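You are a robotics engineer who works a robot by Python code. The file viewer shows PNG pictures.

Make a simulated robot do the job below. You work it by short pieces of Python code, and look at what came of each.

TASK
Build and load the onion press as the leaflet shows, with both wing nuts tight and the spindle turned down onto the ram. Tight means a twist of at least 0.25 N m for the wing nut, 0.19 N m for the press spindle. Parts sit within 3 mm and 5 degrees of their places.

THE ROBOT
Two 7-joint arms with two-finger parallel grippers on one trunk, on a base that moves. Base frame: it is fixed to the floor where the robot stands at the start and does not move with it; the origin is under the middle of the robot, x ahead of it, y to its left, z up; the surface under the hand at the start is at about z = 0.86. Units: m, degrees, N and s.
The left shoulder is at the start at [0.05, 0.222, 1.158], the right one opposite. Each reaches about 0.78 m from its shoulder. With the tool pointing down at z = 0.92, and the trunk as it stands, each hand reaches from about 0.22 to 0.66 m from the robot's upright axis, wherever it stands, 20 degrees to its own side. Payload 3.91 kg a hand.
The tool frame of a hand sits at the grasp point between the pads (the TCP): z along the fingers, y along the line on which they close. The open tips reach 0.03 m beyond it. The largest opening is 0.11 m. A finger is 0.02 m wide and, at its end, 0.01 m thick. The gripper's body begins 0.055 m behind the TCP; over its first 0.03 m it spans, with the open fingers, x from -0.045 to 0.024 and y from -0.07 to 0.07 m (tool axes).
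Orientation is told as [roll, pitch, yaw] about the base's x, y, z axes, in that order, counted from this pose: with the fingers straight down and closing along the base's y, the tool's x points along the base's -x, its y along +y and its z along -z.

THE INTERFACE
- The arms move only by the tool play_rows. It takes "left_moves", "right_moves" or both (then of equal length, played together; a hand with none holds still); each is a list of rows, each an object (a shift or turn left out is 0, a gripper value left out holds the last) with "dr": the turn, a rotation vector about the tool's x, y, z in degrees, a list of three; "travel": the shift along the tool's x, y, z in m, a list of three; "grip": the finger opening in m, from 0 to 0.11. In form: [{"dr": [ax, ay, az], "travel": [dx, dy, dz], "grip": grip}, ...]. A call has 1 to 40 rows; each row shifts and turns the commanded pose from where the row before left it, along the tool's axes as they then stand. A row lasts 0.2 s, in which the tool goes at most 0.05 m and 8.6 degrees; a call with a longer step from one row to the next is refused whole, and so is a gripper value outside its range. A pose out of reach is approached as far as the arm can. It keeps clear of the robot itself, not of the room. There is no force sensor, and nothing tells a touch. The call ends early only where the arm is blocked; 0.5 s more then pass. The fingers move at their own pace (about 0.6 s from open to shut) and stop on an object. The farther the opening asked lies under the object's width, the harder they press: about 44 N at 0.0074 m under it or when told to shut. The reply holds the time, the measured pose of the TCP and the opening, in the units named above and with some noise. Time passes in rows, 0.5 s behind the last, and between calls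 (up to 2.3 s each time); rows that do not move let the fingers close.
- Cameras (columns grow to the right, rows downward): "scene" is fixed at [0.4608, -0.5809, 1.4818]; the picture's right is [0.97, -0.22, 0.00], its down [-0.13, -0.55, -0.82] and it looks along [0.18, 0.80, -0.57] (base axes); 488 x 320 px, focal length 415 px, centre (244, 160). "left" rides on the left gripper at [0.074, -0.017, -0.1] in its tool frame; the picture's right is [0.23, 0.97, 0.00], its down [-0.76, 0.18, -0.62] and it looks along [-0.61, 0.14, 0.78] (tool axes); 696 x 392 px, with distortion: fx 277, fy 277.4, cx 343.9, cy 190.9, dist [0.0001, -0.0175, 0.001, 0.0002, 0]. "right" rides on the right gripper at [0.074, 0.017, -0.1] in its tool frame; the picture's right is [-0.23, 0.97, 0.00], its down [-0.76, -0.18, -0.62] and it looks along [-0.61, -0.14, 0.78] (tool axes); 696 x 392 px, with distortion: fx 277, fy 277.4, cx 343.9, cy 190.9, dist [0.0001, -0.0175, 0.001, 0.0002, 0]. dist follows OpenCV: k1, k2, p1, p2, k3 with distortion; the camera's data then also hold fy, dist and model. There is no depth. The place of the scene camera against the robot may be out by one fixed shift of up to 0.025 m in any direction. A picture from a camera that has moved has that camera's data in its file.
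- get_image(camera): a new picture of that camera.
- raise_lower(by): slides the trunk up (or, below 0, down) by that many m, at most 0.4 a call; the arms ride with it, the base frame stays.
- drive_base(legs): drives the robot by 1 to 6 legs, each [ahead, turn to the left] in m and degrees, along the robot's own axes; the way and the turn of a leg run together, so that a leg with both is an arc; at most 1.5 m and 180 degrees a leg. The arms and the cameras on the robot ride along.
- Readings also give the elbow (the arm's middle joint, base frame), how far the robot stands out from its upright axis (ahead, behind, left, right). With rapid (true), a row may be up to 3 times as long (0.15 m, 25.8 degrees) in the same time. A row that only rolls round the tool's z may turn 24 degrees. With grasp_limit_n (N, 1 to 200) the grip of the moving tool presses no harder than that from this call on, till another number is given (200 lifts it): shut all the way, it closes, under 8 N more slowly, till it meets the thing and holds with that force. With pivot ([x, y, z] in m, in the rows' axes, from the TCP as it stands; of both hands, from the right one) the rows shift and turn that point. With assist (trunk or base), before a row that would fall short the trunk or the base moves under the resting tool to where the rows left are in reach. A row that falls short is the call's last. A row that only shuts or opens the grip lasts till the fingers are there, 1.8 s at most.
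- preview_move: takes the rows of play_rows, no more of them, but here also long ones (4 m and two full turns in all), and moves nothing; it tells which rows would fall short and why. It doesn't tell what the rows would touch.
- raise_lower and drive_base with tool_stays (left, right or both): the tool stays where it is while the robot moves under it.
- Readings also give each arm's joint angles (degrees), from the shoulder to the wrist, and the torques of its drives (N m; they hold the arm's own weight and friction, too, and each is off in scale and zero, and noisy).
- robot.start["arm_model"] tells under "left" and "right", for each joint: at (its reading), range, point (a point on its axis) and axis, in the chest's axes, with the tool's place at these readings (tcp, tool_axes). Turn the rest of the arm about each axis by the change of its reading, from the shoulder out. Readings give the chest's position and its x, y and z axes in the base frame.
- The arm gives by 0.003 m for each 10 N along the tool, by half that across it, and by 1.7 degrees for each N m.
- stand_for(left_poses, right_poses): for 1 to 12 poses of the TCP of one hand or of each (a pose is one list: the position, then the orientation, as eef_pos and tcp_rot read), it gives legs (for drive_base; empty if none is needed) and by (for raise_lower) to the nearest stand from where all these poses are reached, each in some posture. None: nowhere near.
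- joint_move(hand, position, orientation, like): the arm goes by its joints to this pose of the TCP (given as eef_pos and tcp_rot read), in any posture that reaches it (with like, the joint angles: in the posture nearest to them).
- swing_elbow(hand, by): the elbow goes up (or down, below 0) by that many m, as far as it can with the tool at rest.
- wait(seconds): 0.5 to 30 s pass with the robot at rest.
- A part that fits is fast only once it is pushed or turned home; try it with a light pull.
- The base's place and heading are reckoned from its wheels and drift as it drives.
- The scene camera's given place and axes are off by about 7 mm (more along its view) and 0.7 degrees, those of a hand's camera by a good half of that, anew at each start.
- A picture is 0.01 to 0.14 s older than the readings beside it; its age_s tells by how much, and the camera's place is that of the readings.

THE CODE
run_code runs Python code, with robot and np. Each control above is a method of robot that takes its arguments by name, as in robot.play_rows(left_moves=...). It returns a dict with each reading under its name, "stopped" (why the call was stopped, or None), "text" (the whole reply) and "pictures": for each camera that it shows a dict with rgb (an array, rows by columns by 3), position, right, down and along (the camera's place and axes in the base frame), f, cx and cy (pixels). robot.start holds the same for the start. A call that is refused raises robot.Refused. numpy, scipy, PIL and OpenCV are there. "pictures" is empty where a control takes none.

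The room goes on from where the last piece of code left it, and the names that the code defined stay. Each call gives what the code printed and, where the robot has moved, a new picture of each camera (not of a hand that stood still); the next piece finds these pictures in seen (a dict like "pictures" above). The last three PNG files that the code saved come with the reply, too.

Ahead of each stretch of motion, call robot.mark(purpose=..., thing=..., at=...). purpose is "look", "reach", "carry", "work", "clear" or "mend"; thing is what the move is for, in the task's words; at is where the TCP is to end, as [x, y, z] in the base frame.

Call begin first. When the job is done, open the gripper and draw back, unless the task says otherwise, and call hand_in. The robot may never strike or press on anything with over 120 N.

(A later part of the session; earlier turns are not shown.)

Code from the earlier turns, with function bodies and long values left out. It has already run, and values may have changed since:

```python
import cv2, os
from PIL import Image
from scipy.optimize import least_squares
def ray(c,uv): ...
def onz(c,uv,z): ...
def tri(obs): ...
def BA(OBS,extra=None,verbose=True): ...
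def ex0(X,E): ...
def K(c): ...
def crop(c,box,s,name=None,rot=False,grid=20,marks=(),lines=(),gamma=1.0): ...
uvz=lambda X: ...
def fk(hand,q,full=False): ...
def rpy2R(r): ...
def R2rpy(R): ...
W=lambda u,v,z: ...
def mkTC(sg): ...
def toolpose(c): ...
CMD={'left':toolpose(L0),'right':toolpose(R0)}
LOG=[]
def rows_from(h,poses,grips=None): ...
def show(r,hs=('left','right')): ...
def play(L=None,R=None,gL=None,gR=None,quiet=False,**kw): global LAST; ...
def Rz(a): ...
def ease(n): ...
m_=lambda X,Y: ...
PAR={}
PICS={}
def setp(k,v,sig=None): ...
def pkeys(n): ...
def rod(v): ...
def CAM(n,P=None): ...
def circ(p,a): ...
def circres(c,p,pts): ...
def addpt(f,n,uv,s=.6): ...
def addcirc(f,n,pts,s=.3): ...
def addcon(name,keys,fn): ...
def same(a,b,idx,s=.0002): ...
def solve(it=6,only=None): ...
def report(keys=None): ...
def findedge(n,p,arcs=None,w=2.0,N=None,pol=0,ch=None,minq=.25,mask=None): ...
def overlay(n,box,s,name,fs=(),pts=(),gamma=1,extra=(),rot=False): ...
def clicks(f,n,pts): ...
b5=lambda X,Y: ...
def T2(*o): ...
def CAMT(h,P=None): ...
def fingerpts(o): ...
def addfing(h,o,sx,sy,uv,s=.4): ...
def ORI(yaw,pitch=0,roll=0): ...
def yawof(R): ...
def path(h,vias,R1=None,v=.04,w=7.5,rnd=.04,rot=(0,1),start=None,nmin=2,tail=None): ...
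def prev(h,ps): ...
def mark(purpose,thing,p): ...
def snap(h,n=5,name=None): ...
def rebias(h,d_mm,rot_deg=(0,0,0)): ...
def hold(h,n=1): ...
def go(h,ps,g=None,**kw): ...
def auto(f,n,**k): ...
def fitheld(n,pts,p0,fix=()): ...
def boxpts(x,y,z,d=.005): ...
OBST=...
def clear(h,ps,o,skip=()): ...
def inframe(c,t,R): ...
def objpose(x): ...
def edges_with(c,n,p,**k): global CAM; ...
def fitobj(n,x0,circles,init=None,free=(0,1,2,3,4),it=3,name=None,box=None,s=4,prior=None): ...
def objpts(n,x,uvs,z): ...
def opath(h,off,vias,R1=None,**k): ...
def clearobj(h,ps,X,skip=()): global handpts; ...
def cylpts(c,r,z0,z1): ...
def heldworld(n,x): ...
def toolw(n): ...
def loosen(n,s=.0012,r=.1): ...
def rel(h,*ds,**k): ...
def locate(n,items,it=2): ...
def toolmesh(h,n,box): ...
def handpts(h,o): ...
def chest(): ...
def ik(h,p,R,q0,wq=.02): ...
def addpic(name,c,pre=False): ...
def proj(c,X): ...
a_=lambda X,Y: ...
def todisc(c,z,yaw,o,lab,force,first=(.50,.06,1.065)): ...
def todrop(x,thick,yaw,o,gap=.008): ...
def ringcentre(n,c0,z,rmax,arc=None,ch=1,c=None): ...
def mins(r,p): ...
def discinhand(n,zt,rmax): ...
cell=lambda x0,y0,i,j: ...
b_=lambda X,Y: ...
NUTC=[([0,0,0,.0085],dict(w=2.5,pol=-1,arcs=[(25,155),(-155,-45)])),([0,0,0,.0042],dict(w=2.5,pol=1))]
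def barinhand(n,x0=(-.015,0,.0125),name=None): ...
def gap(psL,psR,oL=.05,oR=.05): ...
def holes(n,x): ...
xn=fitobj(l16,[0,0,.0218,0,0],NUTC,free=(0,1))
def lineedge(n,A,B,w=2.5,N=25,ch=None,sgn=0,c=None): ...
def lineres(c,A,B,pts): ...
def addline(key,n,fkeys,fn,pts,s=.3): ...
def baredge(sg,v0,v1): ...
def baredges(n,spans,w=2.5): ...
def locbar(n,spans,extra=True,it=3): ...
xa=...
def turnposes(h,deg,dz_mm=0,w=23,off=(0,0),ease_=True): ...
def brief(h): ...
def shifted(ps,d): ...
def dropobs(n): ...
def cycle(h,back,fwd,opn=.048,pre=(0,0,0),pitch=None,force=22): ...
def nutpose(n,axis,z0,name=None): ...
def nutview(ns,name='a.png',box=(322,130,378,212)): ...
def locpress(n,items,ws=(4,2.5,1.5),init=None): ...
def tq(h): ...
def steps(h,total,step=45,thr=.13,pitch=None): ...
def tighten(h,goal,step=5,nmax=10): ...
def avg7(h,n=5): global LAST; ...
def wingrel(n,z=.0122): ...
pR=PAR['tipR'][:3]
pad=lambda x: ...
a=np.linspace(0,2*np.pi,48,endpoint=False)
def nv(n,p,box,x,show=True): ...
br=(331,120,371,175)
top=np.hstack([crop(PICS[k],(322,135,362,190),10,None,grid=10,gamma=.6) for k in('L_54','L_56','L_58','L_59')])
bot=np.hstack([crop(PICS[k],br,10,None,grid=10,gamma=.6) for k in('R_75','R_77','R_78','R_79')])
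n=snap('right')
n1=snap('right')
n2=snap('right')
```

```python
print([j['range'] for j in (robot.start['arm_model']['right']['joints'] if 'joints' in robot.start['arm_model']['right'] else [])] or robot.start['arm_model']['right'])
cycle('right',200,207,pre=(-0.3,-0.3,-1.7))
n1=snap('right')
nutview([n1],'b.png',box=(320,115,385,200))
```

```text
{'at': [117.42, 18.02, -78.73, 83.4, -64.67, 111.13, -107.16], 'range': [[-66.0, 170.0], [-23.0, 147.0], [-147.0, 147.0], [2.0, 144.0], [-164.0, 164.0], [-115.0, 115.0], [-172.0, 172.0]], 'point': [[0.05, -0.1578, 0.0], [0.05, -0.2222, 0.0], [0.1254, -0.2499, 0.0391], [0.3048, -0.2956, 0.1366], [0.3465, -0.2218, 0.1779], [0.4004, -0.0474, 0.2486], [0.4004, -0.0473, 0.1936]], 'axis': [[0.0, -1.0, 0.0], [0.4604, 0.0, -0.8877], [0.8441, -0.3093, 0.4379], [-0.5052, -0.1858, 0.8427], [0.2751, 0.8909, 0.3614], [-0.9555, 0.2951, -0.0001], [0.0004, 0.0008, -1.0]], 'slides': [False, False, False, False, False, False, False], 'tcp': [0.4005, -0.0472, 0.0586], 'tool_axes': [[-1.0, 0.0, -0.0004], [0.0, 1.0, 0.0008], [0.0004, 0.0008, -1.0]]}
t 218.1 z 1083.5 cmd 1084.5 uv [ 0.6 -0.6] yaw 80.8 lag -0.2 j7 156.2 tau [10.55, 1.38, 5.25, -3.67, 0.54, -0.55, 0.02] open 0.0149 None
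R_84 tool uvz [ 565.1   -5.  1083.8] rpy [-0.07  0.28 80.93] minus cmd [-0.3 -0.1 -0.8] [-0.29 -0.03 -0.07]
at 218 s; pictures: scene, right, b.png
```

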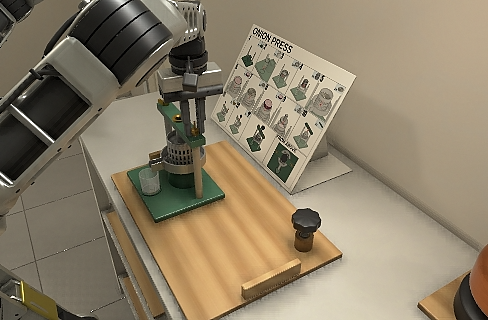

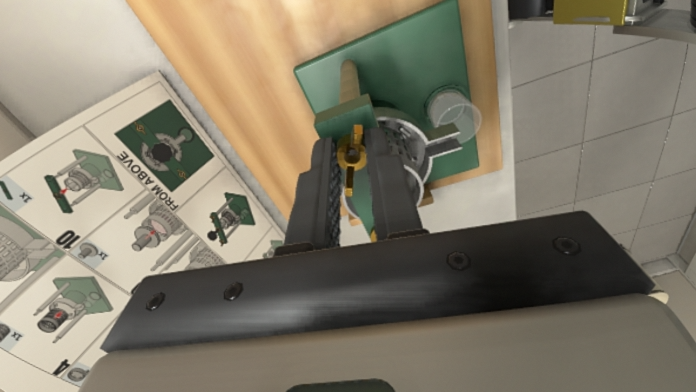

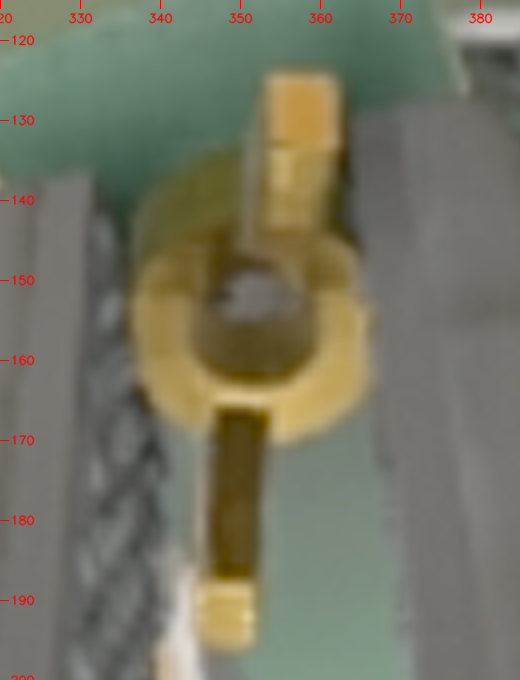

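```python
tot=525; names=[]
for b,f,pre in((320,320,(0,0,-0.6)),(220,220,(0,0,0)),(320,320,(0,0,0))):
    r=cycle('right',b,f,pre=pre); tot+=f
    names.append(snap('right',3))
    if r['stopped'] or tq('right')>.13 or not .0135<r['right_opening']<.017: print('halt'); break
print(tot)
nutview(names,'b.png',box=(320,115,385,200))
```

```text
t 227.0 z 1082.5 cmd 1082.8 uv [0.2 0.6] yaw 81.0 lag 0.0 j7 157.2 tau [9.8, 2.79, 4.73, -3.95, 0.14, 0.11, 0.03] open 0.0149 None
R_85 tool uvz [ 565.2   -4.5 1082.1] rpy [-0.01  0.16 80.95] minus cmd [-0.2  0.4 -0.7] [-0.16  0.02 -0.05]
t 234.7 z 1080.7 cmd 1082.0 uv [ 0.2 -0. ] yaw 80.6 lag -0.4 j7 157.3 tau [9.8, 0.91, 4.68, -3.9, 0.52, -0.3, 0.04] open 0.0149 None
R_86 tool uvz [ 564.4   -4.2 1081.5] rpy [-0.08  0.24 80.85] minus cmd [-1.   0.7 -0.4] [-0.25 -0.04 -0.15]
t 243.6 z 1079.7 cmd 1080.8 uv [0.7 1.5] yaw 80.9 lag -0.1 j7 158.2 tau [10.22, 1.71, 4.54, -3.02, 0.52, 0.16, 0.12] open 0.0149 None
R_87 tool uvz [ 563.3   -4.7 1080.2] rpy [-0.28 -0.03 81.04] minus cmd [-2.1  0.2 -0.6] [-0.02 -0.28  0.04]
1385
at 244 s; pictures: scene, right, b.png
```

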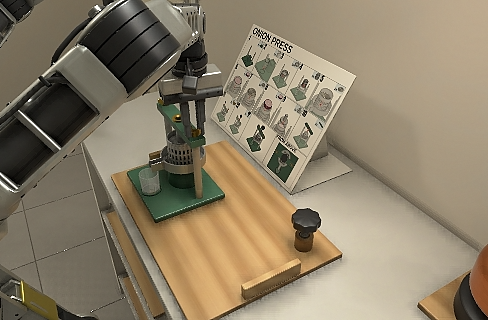

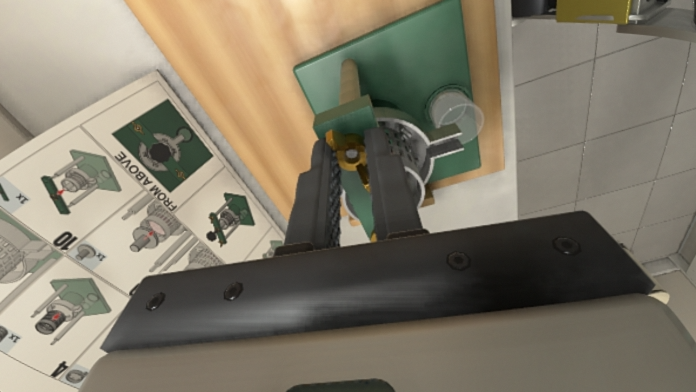

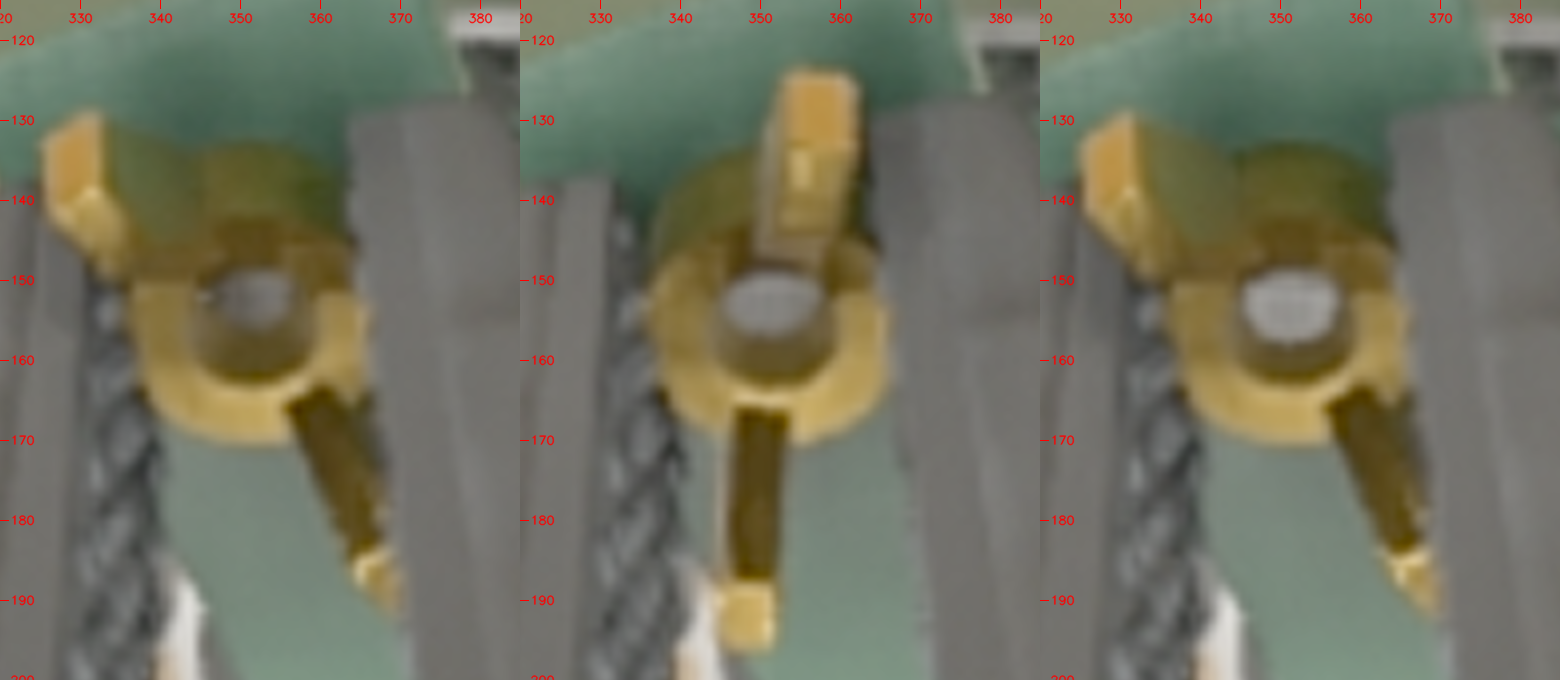

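```python
top=np.hstack([crop(PICS[k],(326,148,366,188),10,None,grid=10,gamma=.6) for k in('L_64','L_66','L_67','L_68')])
bot=np.hstack([crop(PICS[k],(331,136,371,176),10,None,grid=10,gamma=.6) for k in('R_84','R_85','R_86','R_87')])
Image.fromarray(np.vstack([top,bot])).save('a.png')
print([ (l['time_s'],l['left_joint torques'][6],l['left_eef_pos'][2]) for l in LOG if 160<l['time_s']<200 and 'left_joint torques' in l])
```

```text
[(162.7, -0.24, 1.0816), (171.7, -0.29, 1.0819), (179.0, -0.26, 1.0807), (184.7, -0.27, 1.0792), (185.4, -0.3, 1.0782), (186.3, -0.27, 1.0784), (191.4, -0.45, 1.0793), (192.1, -0.41, 1.0793), (192.7, -0.47, 1.0793), (193.2, -0.48, 1.0793), (193.7, -0.49, 1.0793), (194.2, -0.53, 1.0793), (194.9, -0.56, 1.0793), (195.4, -0.56, 1.079), (196.0, -0.58, 1.079), (196.5, -0.58, 1.0789), (199.1, -0.45, 1.0792), (199.9, -0.33, 1.0792)]
at 244 s; pictures: a.png
```

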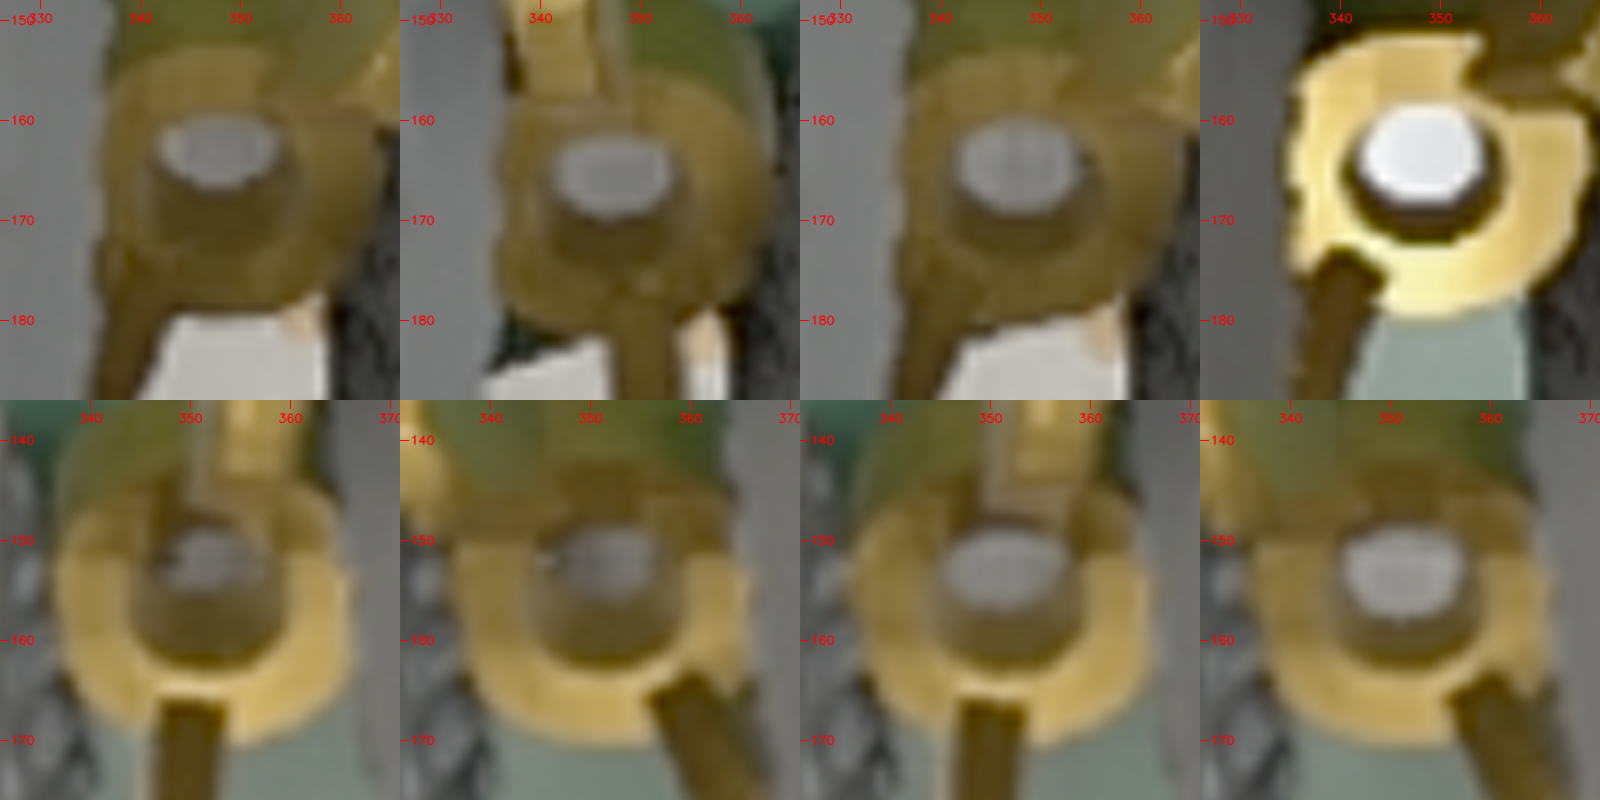

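```python
r=cycle('right',180,140,pre=(0,0,-0.4),force=45); tot+=140
if tq('right')<.13:
    d,hit=steps('right',46,step=46); tot+=d
n=snap('right',3); print(tot)
nutview([n],'b.png',box=(320,115,385,200))
```

```text
t 248.7 z 1078.8 cmd 1079.9 uv [-0.1 -0.6] yaw 121.0 lag 0.0 j7 121.1 tau [10.82, 0.8, 5.6, -2.47, 0.45, 0.13, 0.0] open 0.0147 None
t 249.6 z 1078.7 cmd 1079.7 uv [-0.2 -0.6] yaw 74.7 lag -0.3 j7 163.4 tau [10.47, 1.92, 4.89, -3.03, 0.42, -0.02, -0.03] open 0.0147 None
R_88 tool uvz [ 564.8   -4.2 1078.7] rpy [ 0.09  0.08 74.89] minus cmd [-0.6  0.6 -1.1] [-0.05  0.11 -0.11]
1571
at 250 s; pictures: scene, right, b.png
```

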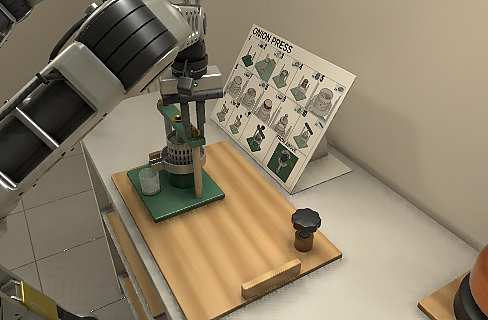

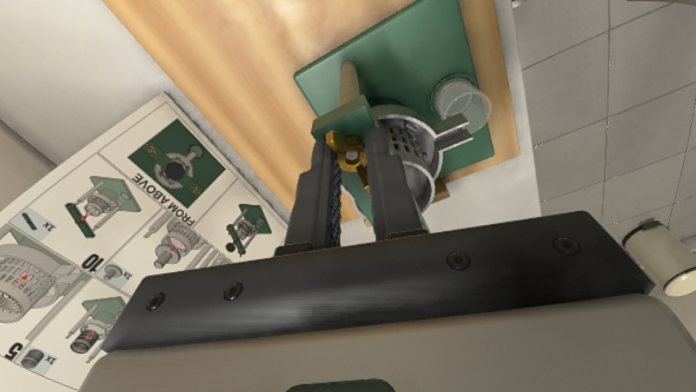

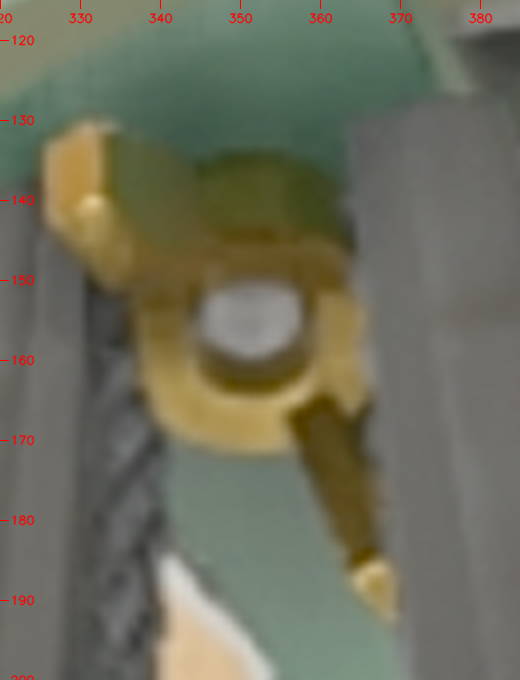

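```python
r=cycle('right',180,45,pre=(0,0,0),force=45); tot+=45
if tq('right')<.13:
    d,hit=steps('right',135,step=45); tot+=d
n=snap('right',3); print(tot)
nutview([n],'b.png',box=(320,115,385,200))
```

```text
t 253.9 z 1078.6 cmd 1079.6 uv [ 0.1 -0.2] yaw -150.3 lag -0.3 j7 36.2 tau [10.82, 0.36, 5.6, -1.61, 0.33, -0.03, 0.01] open 0.0147 None
t 254.6 z 1078.5 cmd 1079.4 uv [ 0.1 -0.5] yaw 164.7 lag -0.3 j7 79.6 tau [10.66, 0.6, 5.83, -2.18, 0.37, 0.05, 0.11] open 0.0147 None
t 255.4 z 1078.3 cmd 1079.2 uv [-0.  -0.7] yaw 119.8 lag -0.2 j7 121.8 tau [11.04, 1.05, 5.65, -3.06, 0.38, -0.47, 0.09] open 0.0147 None
t 256.3 z 1077.2 cmd 1079.1 uv [-0.7  0.4] yaw 74.5 lag -0.5 j7 164.1 tau [10.73, 1.54, 5.12, -3.62, 0.26, -0.62, 0.03] open 0.0147 None
R_89 tool uvz [ 564.7   -3.  1078.5] rpy [ 0.01  0.16 74.51] minus cmd [-0.8  1.9 -0.6] [-0.15  0.05 -0.49]
1751
at 256 s; pictures: scene, b.png
```

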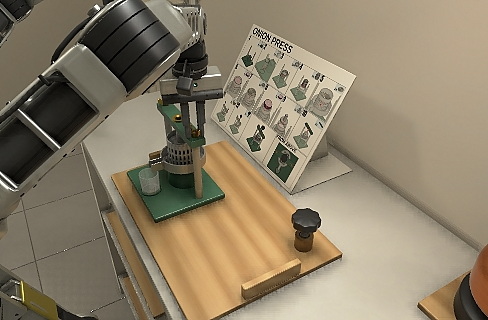

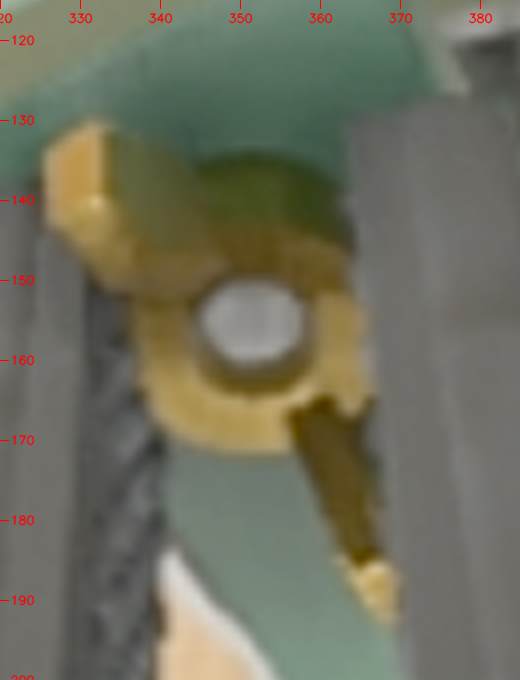

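```python
r=cycle('right',180,40,pre=(0,0,0),force=45); tot+=40
if tq('right')<.14:
    d,hit=steps('right',66,step=22,thr=.14); tot+=d
n=snap('right',3); print(tot)
nutview([n],'b.png',box=(320,115,385,200))
```

```text
t 260.4 z 1077.2 cmd 1078.9 uv [-0.2  2. ] yaw -144.9 lag 0.1 j7 31.1 tau [11.58, 0.66, 5.68, -1.81, 0.4, -0.1, 0.1] open 0.0147 None
t 261.0 z 1077.1 cmd 1078.9 uv [-0.3  1.8] yaw -166.8 lag 0.2 j7 52.5 tau [11.81, 0.39, 5.56, -2.25, 0.34, -0.14, 0.21] open 0.0147 None
R_90 tool uvz [ 564.9   -4.3 1076.6] rpy [   0.25    0.24 -166.79] minus cmd [-0.5  0.6 -2.2] [-0.19 -0.29  0.21]
1813
at 261 s; pictures: scene, right, b.png
```

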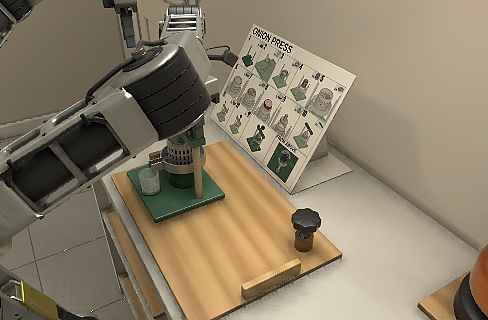

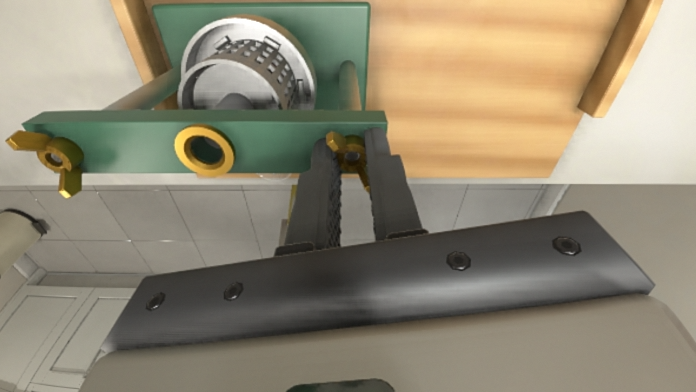

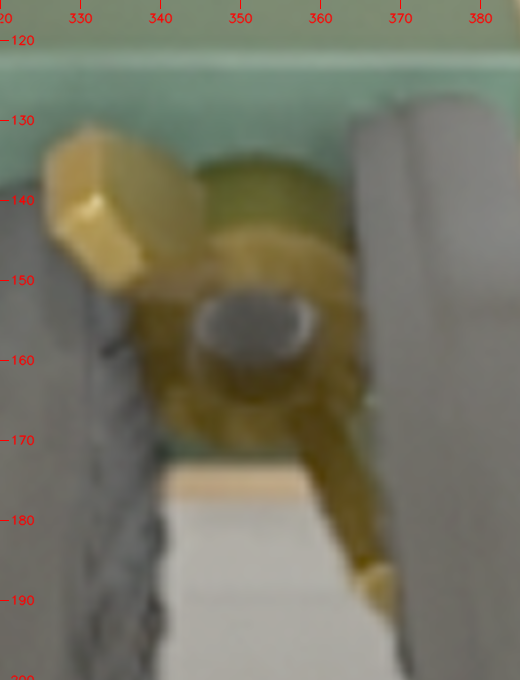

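```python
t1=tighten('right',0.30,step=20,nmax=2)
t2=tighten('right',0.39,step=10,nmax=3) if tq('right')<.39 else 0
n=snap('right',3); print(tot+t1+t2)
nutview(['R_90',n],'b.png',box=(320,115,385,200))
```

```text
t 261.6 z 1077.1 cmd 1078.9 uv [-0.4  1.7] yaw 173.1 lag 0.1 j7 71.9 tau [11.06, 0.69, 6.25, -1.99, 0.48, -0.18, 0.34] open 0.0147 None
turned 20 torque 0.34
t 262.2 z 1077.1 cmd 1078.9 uv [-0.4  1.7] yaw 163.3 lag 0.3 j7 80.9 tau [10.68, 1.26, 5.34, -2.95, 0.38, 0.07, 0.28] open 0.0148 None
t 262.7 z 1077.1 cmd 1078.9 uv [-0.5  1.6] yaw 153.1 lag 0.1 j7 90.7 tau [11.16, 0.92, 5.05, -2.62, 0.55, -0.09, 0.29] open 0.0148 None
t 263.2 z 1077.1 cmd 1078.9 uv [-0.6  1.8] yaw 143.5 lag 0.5 j7 99.9 tau [11.25, 1.33, 5.12, -3.32, 0.13, -0.06, 0.4] open 0.0148 None
turned 30 torque 0.4
R_91 tool uvz [ 564.1   -5.2 1077. ] rpy [ -0.02   0.23 143.53] minus cmd [-1.3 -0.3 -1.8] [-0.12 -0.2   0.53]
1863
at 263 s; pictures: scene, right, b.png
```

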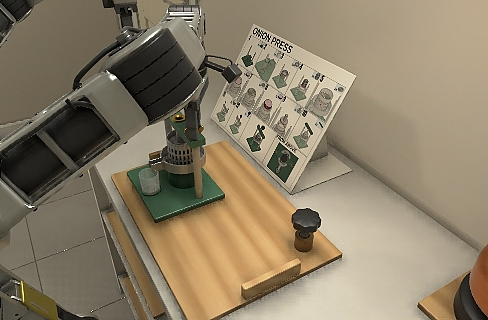

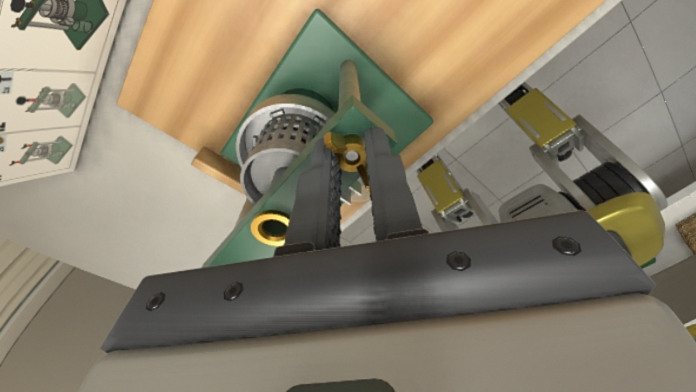

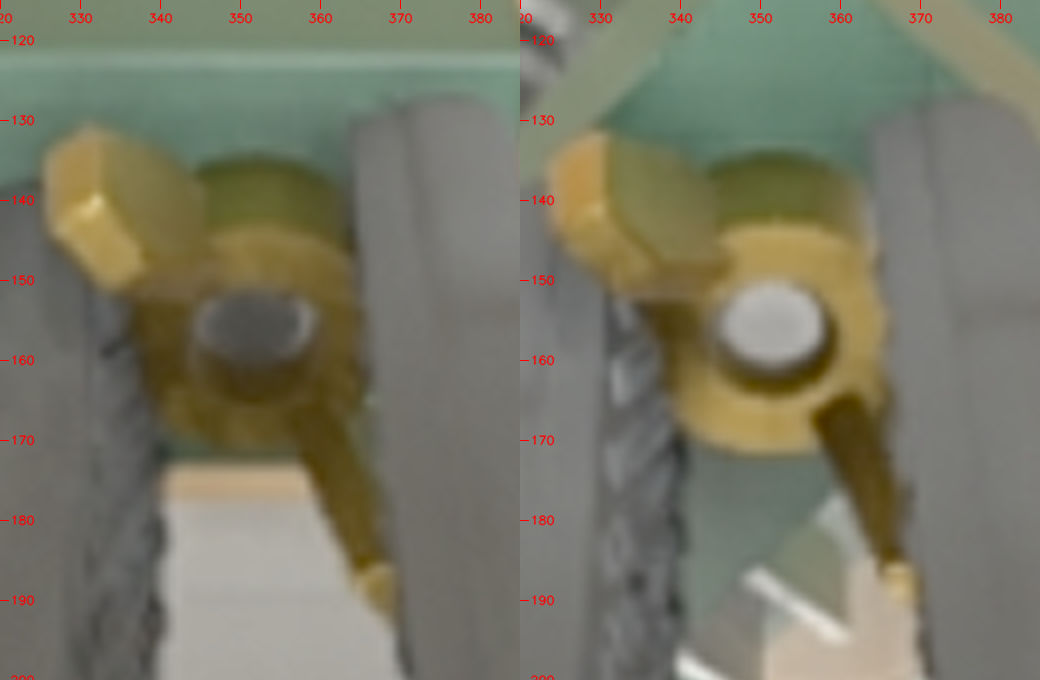

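```python
t3=tighten('right',0.39,step=12,nmax=1)
v=[]
for i in range(6):
    r=robot.get_image(camera='scene'); v.append(r.get('right_joint torques',[None]*7)[6])
print(v)
n=snap('right',3)
nutview(['R_91',n],'b.png',box=(320,115,385,200))
print(PAR['knob'],OBST.keys())
for k in ('R_77','R_78','R_81','R_6','R_40','R_45','R_15','R_22','R2','R_1','S0','R_36','R_55'):
    print(k,np.round(proj(CAM(k),np.array(PAR['knob'][:3])[None]),1))
```

```text
t 263.8 z 1077.0 cmd 1078.9 uv [-0.7  1.8] yaw 131.7 lag 0.7 j7 111.2 tau [11.43, 1.96, 4.98, -3.84, 0.02, -0.16, 0.44] open 0.0149 None
turned 12 torque 0.44
[None, None, None, None, None, None]
R_92 tool uvz [ 563.9   -3.6 1078. ] rpy [ -0.08   0.17 131.74] minus cmd [-1.5  1.3 -0.9] [-0.07 -0.17  0.74]
[ 0.6871 -0.2243  0.9471] dict_keys(['postL', 'postR', 'ped', 'knob', 'bask', 'ram', 'cup', 'pan', 'spout', 'bar0', 'bar1', 'bar2', 'bar3', 'bar4', 'bar5', 'bar6', 'bar7', 'bar8', 'nutL'])
R_77 [[51.6 65.8]]
R_78 [[49.3 66.2]]
R_81 [[525.8 208.6]]
R_6 [[239.4 247.4]]
R_40 [[528.5 240.3]]
R_45 [[580.1 324.5]]
R_15 [[311.6 323.9]]
R_22 [[302.7 397.8]]
R2 [[292.9 183.9]]
R_1 [[534.2 199.7]]
S0 [[305.8 217.2]]
R_36 [[419.5 414.4]]
R_55 [[304.6 423.4]]
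at 264 s; pictures: scene, right, b.png
```

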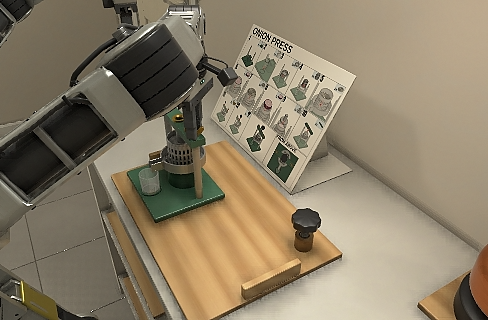

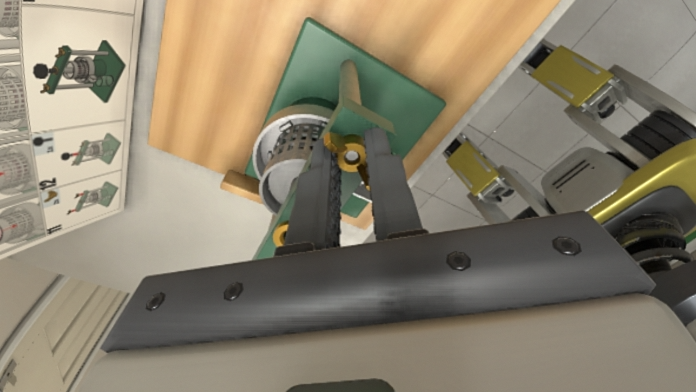

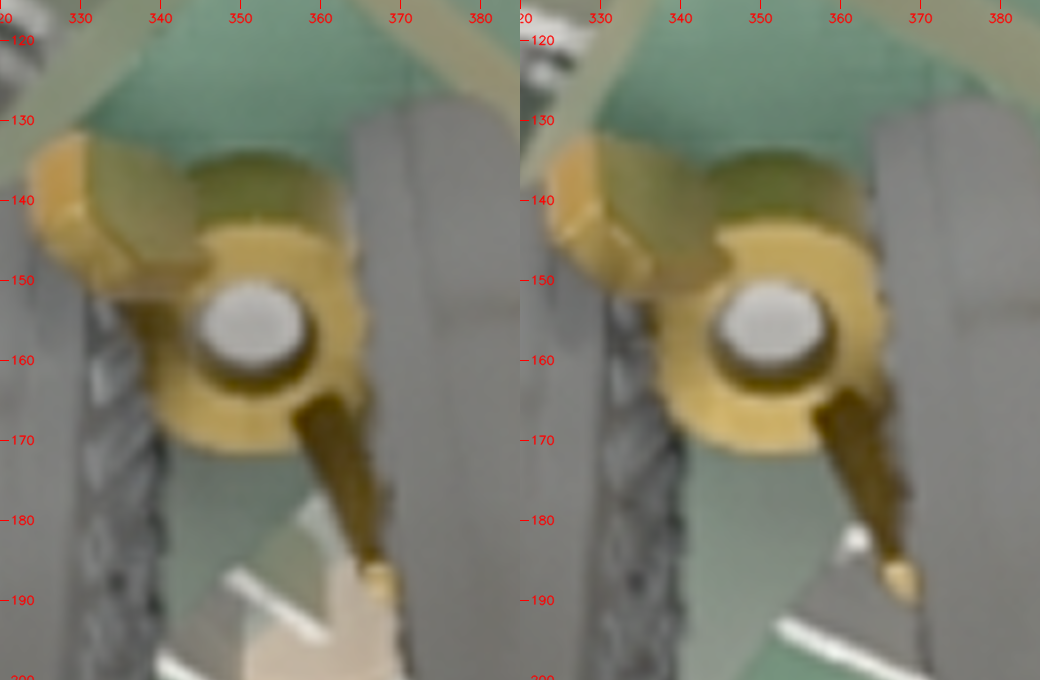

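```python
ims=[]
for k in ('R_77','R_81','R_6','R_40','R_15','R2','R_1','S0'):
    q=proj(CAM(k),np.array([[.687,-.2243,.925]]))[0]; d=np.linalg.norm(CAM(k)['position']-np.array([.687,-.2243,.925])) 
    half=int(max(25,min(70,0.06*CAM(k)['f']/d*1.15))) if 'f' in CAM(k) else 50
    box=(int(q[0])-half,int(q[1])-half,int(q[0])+half,int(q[1])+half)
    im=crop(PICS[k],box,400/(2*half),None,grid=20,gamma=.6); ims.append(cv2.resize(im,(400,400))); print(k,box,round(d,3))
Image.fromarray(np.vstack([np.hstack(ims[:4]),np.hstack(ims[4:])])).save('a.png')
```

```text
R_77 (19, 7, 121, 109) 0.369
R_81 (469, 149, 563, 243) 0.4
R_6 (177, 154, 317, 294) 0.229
R_40 (442, 146, 582, 286) 0.228
R_15 (243, 228, 383, 368) 0.264
R2 (256, 138, 332, 214) 0.491
R_1 (449, 111, 589, 251) 0.259
S0 (269, 190, 339, 260) 0.81
at 264 s; pictures: a.png
```

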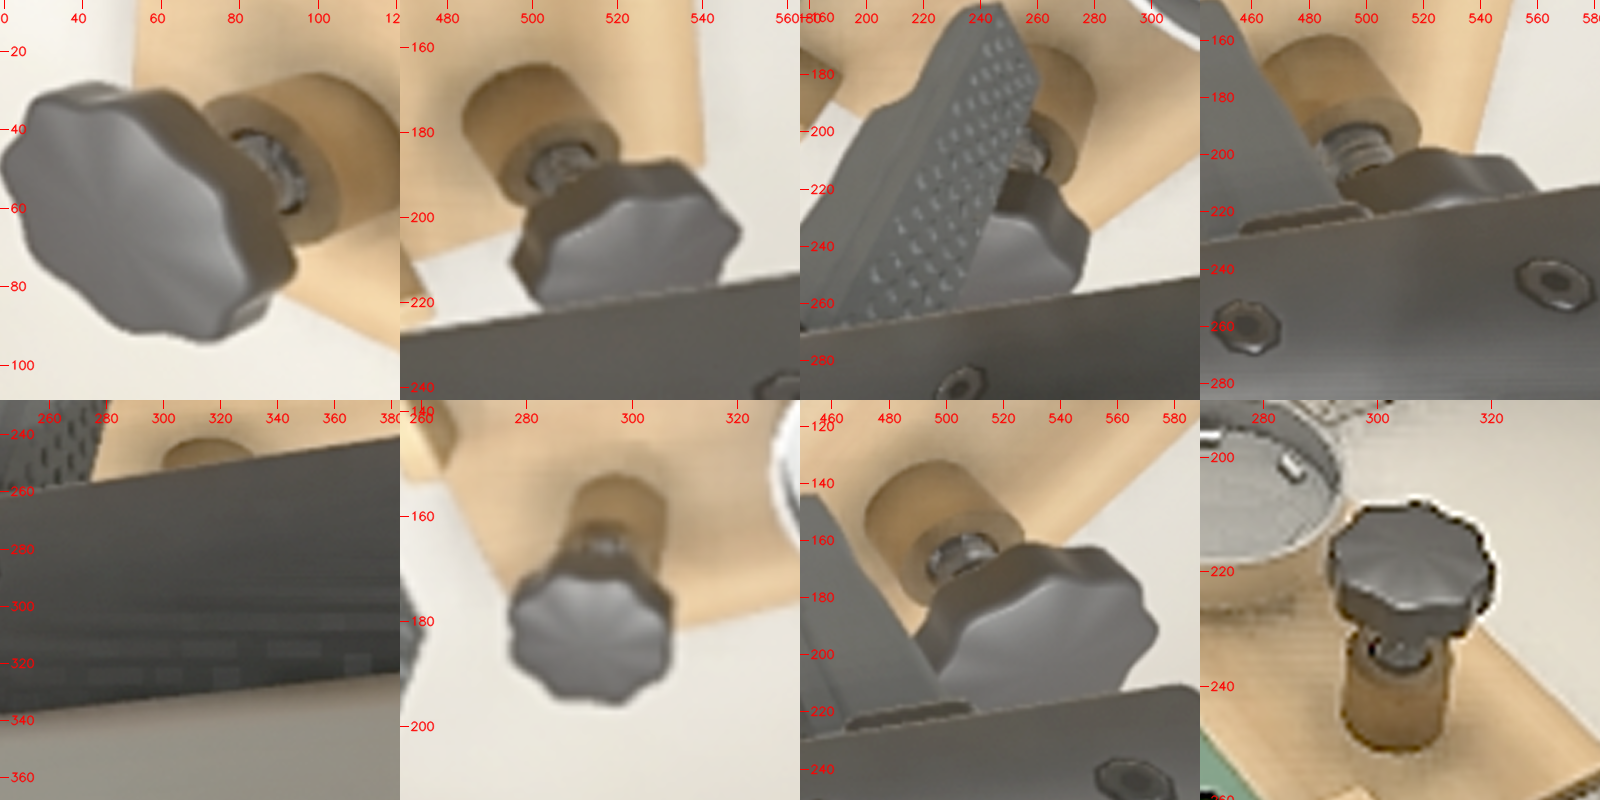

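```python
def sil(n,box,thr,keep=None,s=6):
    x0,y0,x1,y1=box; img=PICS[n]['rgb'].astype(np.float32)
    M=np.float32([[s,0,-x0*s],[0,s,-y0*s]]); im=cv2.warpAffine(img,M,((x1-x0)*s,(y1-y0)*s),flags=cv2.INTER_CUBIC)
    m=(im[...,0]<thr).astype(np.uint8); cs,_=cv2.findContours(m,cv2.RETR_EXTERNAL,cv2.CHAIN_APPROX_NONE)
    c=max(cs,key=len)[::s,0,:]/s+[x0,y0]
    ok=(c[:,0]>x0+1)&(c[:,0]<x1-1.2)&(c[:,1]>y0+1)&(c[:,1]<y1-1.2)
    if keep: ok&=keep(c[:,0],c[:,1])
    return c[ok]
for k,pts in (('R_77',[(40,50),(25,80),(62,25),(100,80),(100,40)]),('R_81',[(520,210),(550,190),(530,180),(490,205)]),('R2',[(292,183),(292,200),(275,172)]),('R_1',[(540,190),(580,170),(540,155)]),('S0',[(305,217),(305,205),(325,225)])):
    print(k,[tuple(int(v) for v in PICS[k]['rgb'][y,x]) for x,y in pts])
SIL={}
SIL['R_77']=sil('R_77',(12,20,105,100),130,lambda x,y:~((x>68)&(y<72)))
SIL['R_81']=sil('R_81',(488,178,556,222),130,lambda x,y:((x>522)&(y<212))|((x<499)&(y>200)&(y<216)))
SIL['R2']=sil('R2',(270,160,315,202),130,lambda x,y:(y>175)|(x<285))
SIL['R_1']=sil('R_1',(490,150,585,215),130,lambda x,y:(x>532)&(y<207))
SIL['R_40']=sil('R_40',(490,190,570,214),130,lambda x,y:(x>523)&(y<210))
SIL['R_6']=sil('R_6',(250,205,290,262),130,lambda x,y:(x>267)&(y>222)&(y<254))
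ims=[]
for k in SIL:
    q=SIL[k].mean(0); box=(int(q[0])-50,int(q[1])-50,int(q[0])+50,int(q[1])+50)
    ims.append(crop(PICS[k],box,5,None,grid=20,gamma=.6,lines=[SIL[k]]))
Image.fromarray(np.vstack([np.hstack(ims[:3]),np.hstack(ims[3:])])).save('a.png')
```

```text
R_77 [(78, 76, 74), (230, 223, 207), (211, 166, 113), (234, 187, 128), (112, 75, 37)]
R_81 [(72, 70, 68), (214, 208, 191), (216, 173, 117), (205, 183, 154)]
R2 [(84, 83, 80), (222, 215, 199), (185, 154, 119)]
R_1 [(75, 74, 71), (212, 206, 188), (211, 167, 113)]
S0 [(67, 65, 60), (211, 200, 179), (211, 202, 179)]
at 264 s; pictures: a.png
```

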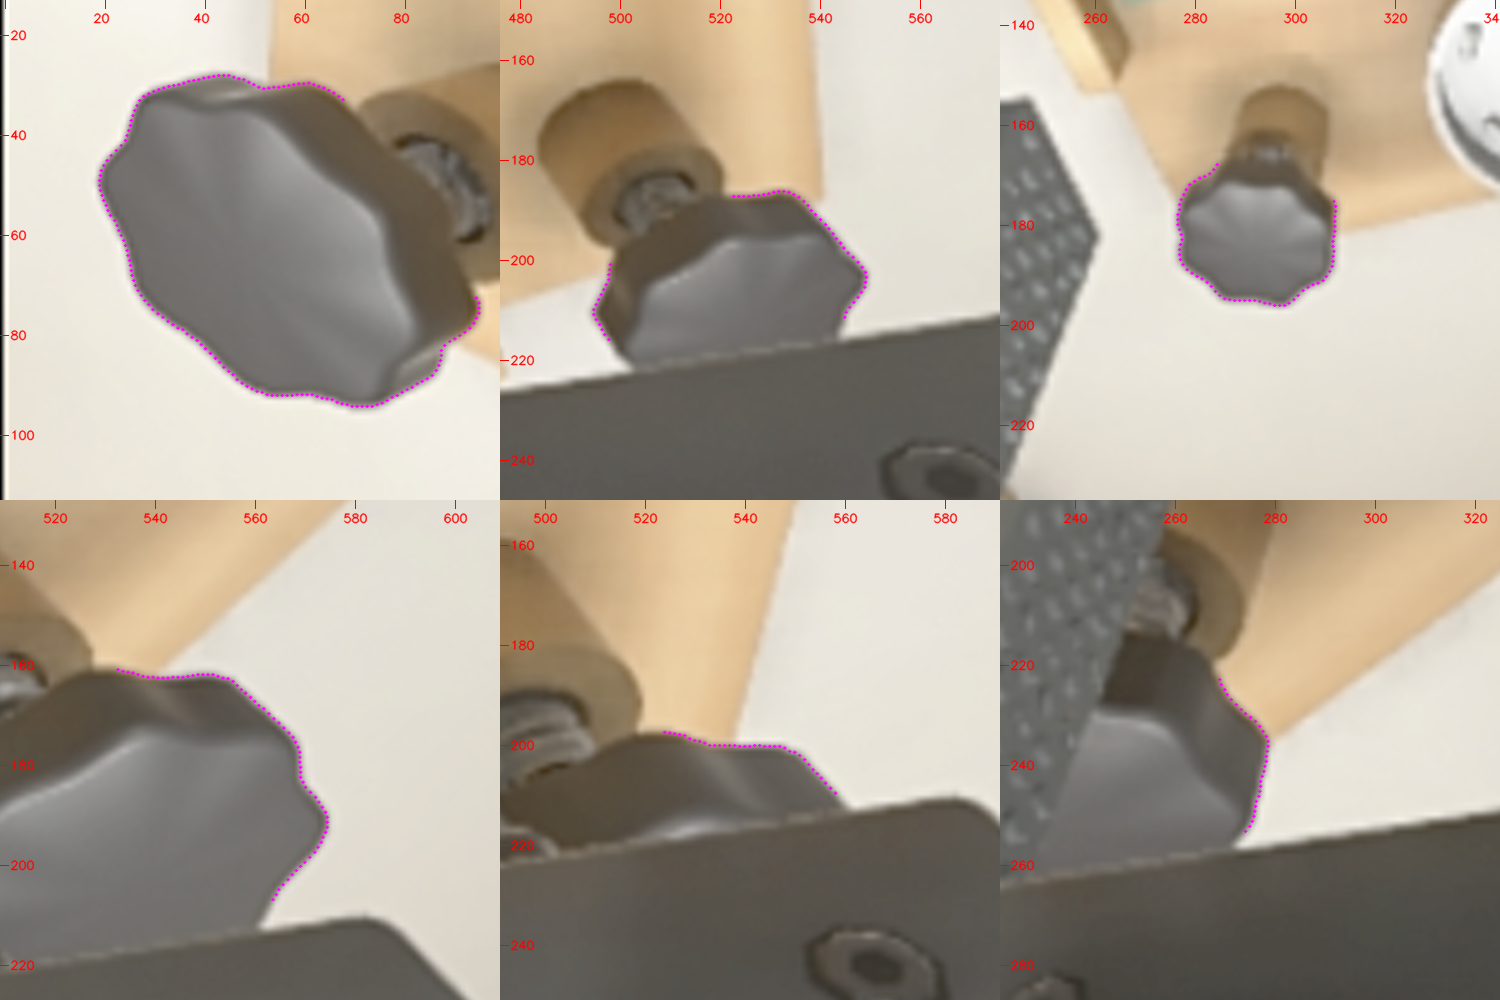

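```python
def knobres(c,k,pts):
    u,v,zt,hh,r0,a,ph=k[:7]; d=ray(c,pts); zs=np.linspace(zt-hh,zt,25)
    t=(zs[None,:]-c['position'][2])/d[:,2:3]; X=c['position'][:2]+d[:,None,:2]*t[...,None]-[u,v]
    rho=np.hypot(X[...,0],X[...,1]); th=np.arctan2(X[...,1],X[...,0])
    return (rho-(r0+a*np.cos(8*(th-ph)))).min(1)
def knobline(c,k):
    u,v,zt,hh,r0,a,ph=k[:7]; th=np.linspace(0,2*np.pi,96,endpoint=False); r=r0+a*np.cos(8*(th-ph))
    return [proj(c,np.stack([u+r*np.cos(th),v+r*np.sin(th),z+0*th],-1)) for z in(zt,zt-hh)]
ks=list(SIL); best=None
def shiftcam(c,e): q=dict(c); q['position']=c['position']+e; return q
for ph in np.radians([0,11,22,33]):
    def f(y):
        r=[knobres(shiftcam(CAM(n),y[7+3*i:10+3*i]),y,SIL[n])/.0004 for i,n in enumerate(ks)]
        return np.concatenate(r+[y[7:]/.001*2])
    s=least_squares(f,np.r_[.687,-.2243,.948,.013,.027,.0012,ph,np.zeros(3*len(ks))],x_scale=np.r_[[.001]*6,.05,[.001]*3*len(ks)],loss='soft_l1')
    print(round(s.cost,1),np.round(s.x[:6]*1000,1),np.round(np.degrees(s.x[6])%45,1))
    if best is None or s.cost<best.cost: best=s
KN=best.x[:7].copy(); print(np.round(best.x[7:].reshape(-1,3)*1000,1))
ims=[]
for i,k in enumerate(ks):
    q=SIL[k].mean(0); box=(int(q[0])-50,int(q[1])-50,int(q[0])+50,int(q[1])+50)
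    ims.append(crop(PICS[k],box,5,None,grid=20,gamma=.6,lines=knobline(shiftcam(CAM(k),best.x[7+3*i:10+3*i]),KN)))
Image.fromarray(np.vstack([np.hstack(ims[:3]),np.hstack(ims[3:])])).save('a.png')
```

```text
45.3 [ 684.4 -224.1  950.    13.9   25.6    1.3] 0.2
45.3 [ 684.4 -224.1  950.    13.9   25.6    1.3] 0.2
45.3 [ 684.4 -224.1  950.    13.9   25.6   -1.3] 22.7
45.3 [ 684.4 -224.1  950.    13.9   25.6    1.3] 0.2
[[-0.2 -0.3  0.7]
 [ 0.8 -0.2 -0.5]
 [-0.2  0.6  0. ]
 [-0.   0.4 -0.5]
 [ 0.8 -0.2  0.9]
 [-1.1 -0.1 -0.2]]
at 264 s; pictures: a.png
```

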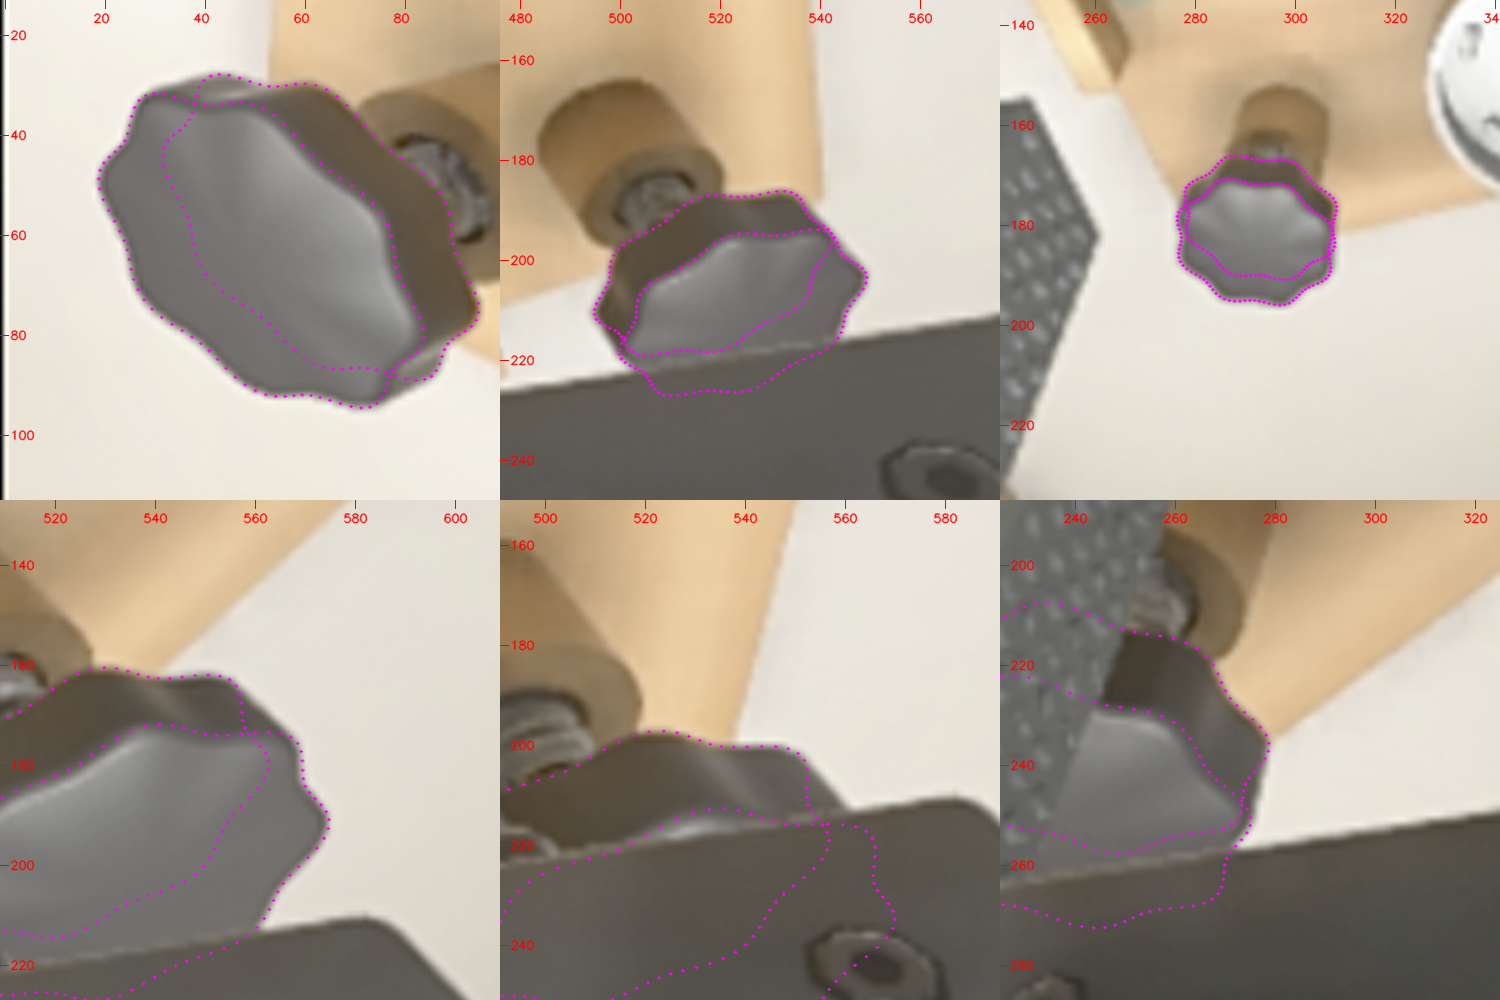

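```python
print(OBST['nutL'],OBST['knob'])
OBST['nutR']=(0.565,-0.0044,1.067,0.020); OBST['knob']=(KN[0],KN[1],KN[2],.027)
c=CAM('S0'); print('leaflet corner',onz(c,np.array([290.,192]),.86), onz(c,np.array([352.,171]),.86))
h='right'; sv=CMD[h]
p0,R0c=CMD[h]; up=[]
for f,zz in((.2,.006),(.6,.018),(1,.034)):
    up.append((p0+[0,0,zz],R0c@Rz(-55*f)))
CMD[h]=up[-1]
tr=path(h,[(0.570,-0.014,1.128),(0.684,-0.222,1.075),(KN[0],KN[1],0.952)],ORI(-67.3),v=.042,w=8.2,rnd=[.02,.07],rot=(0,.86))
CMD[h]=sv
psK=[CMD[h]]+up+tr; gK=[.048]+[None]*4+[.072]+[None]*(len(psK)-6)
print(len(psK),[(tuple(np.round(uvz(p)*1000)),round(yawof(R))) for p,R in psK])
clear(h,psK[:5],.048); 
CMD[h]=psK[4]; clear(h,psK[5:],.072); CMD[h]=sv
prev(h,psK)
```

```text
(np.float64(0.5639632870672374), np.float64(0.15171362768902638), 1.067, 0.02) (0.685, -0.224, 0.95, 0.03)
leaflet corner [ 0.7715 -0.0627  0.86  ] [ 0.956  -0.0716  0.86  ]
23 [((np.float64(565.0), np.float64(-5.0), np.float64(1079.0)), 131), ((np.float64(565.0), np.float64(-5.0), np.float64(1085.0)), 142), ((np.float64(565.0), np.float64(-5.0), np.float64(1097.0)), 164), ((np.float64(565.0), np.float64(-5.0), np.float64(1113.0)), -174), ((np.float64(566.0), np.float64(-7.0), np.float64(1115.0)), -173), ((np.float64(570.0), np.float64(-13.0), np.float64(1122.0)), -169), ((np.float64(577.0), np.float64(-28.0), np.float64(1124.0)), -164), ((np.float64(588.0), np.float64(-47.0), np.float64(1119.0)), -156), ((np.float64(599.0), np.float64(-67.0), np.float64(1114.0)), -148), ((np.float64(610.0), np.float64(-87.0), np.float64(1109.0)), -140), ((np.float64(621.0), np.float64(-107.0), np.float64(1104.0)), -132), ((np.float64(632.0), np.float64(-127.0), np.float64(1099.0)), -124), ((np.float64(643.0), np.float64(-146.0), np.float64(1094.0)), -116),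 ((np.float64(653.0), np.float64(-166.0), np.float64(1089.0)), -108), ((np.float64(664.0), np.float64(-185.0), np.float64(1081.0)), -100), ((np.float64(673.0), np.float64(-202.0), np.float64(1068.0)), -92), ((np.float64(679.0), np.float64(-214.0), np.float64(1050.0)), -84), ((np.float64(683.0), np.float64(-221.0), np.float64(1028.0)), -76), ((np.float64(684.0), np.float64(-223.0), np.float64(1005.0)), -68), ((np.float64(684.0), np.float64(-224.0), np.float64(982.0)), -67), ((np.float64(684.0), np.float64(-224.0), np.float64(965.0)), -67), ((np.float64(684.0), np.float64(-224.0), np.float64(955.0)), -67), ((np.float64(684.0), np.float64(-224.0), np.float64(952.0)), -67)]
clear {'postR': (16, 'finger'), 'bar0': (3, 'finger'), 'bar1': (2, 'finger'), 'bar2': (2, 'finger'), 'bar3': (9, 'finger'), 'bar4': (22, 'finger'), 'nutR': (4, 'finger')}
clear {'postR': (31, 'finger'), 'knob': (9, 'finger'), 'bar0': (37, 'finger'), 'bar4': (39, 'finger'), 'nutR': (18, 'finger')}
preview 23 every row is in reach
at 264 s; pictures: scene
```

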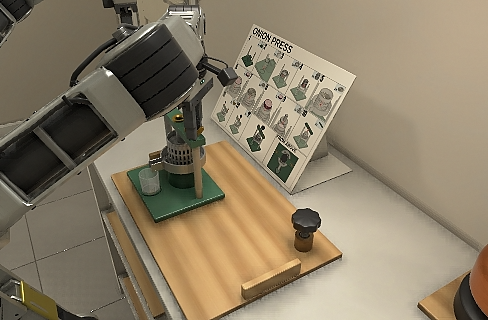

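```python
mark('clear','wing nut',tuple(uvz(up[-1][0])))
go(h,psK[:4],[.048,None,None,None],quiet=True)
mark('reach','press spindle',(KN[0],KN[1],0.947))
tr=path(h,[(0.684,-0.222,1.095),(KN[0],KN[1],0.952)],ORI(-67.3),v=.042,w=8.4,rnd=[.08],rot=(0,.86))
if clear(h,tr,.072)>.005:
    go(h,tr,[.072]+[None]*(len(tr)-1))
    n=snap('right')
    Image.fromarray(crop(PICS[n],(220,60,480,280),4,None,grid=20,gamma=.7,lines=knobline(CAM(n),KN))).save('a.png')
```

```text
Traceback (most recent call last):
  File "code128", line 3, in <module>
    go(h,psK[:4],[.048,None,None,None],quiet=True)
    ~~^^^^^^^^^^^^^^^^^^^^^^^^^^^^^^^^^^^^^^^^^^^^
  File "code20", line 7, in go
    return play(**({'L':ps,'gL':g} if h=='left' else {'R':ps,'gR':g}),**kw)
  File "code9", line 34, in play
    r=robot.play_rows(**a,**kw)
Refused: row 2 steps farther than a row can; nothing moved
at 264 s; pictures: scene
```

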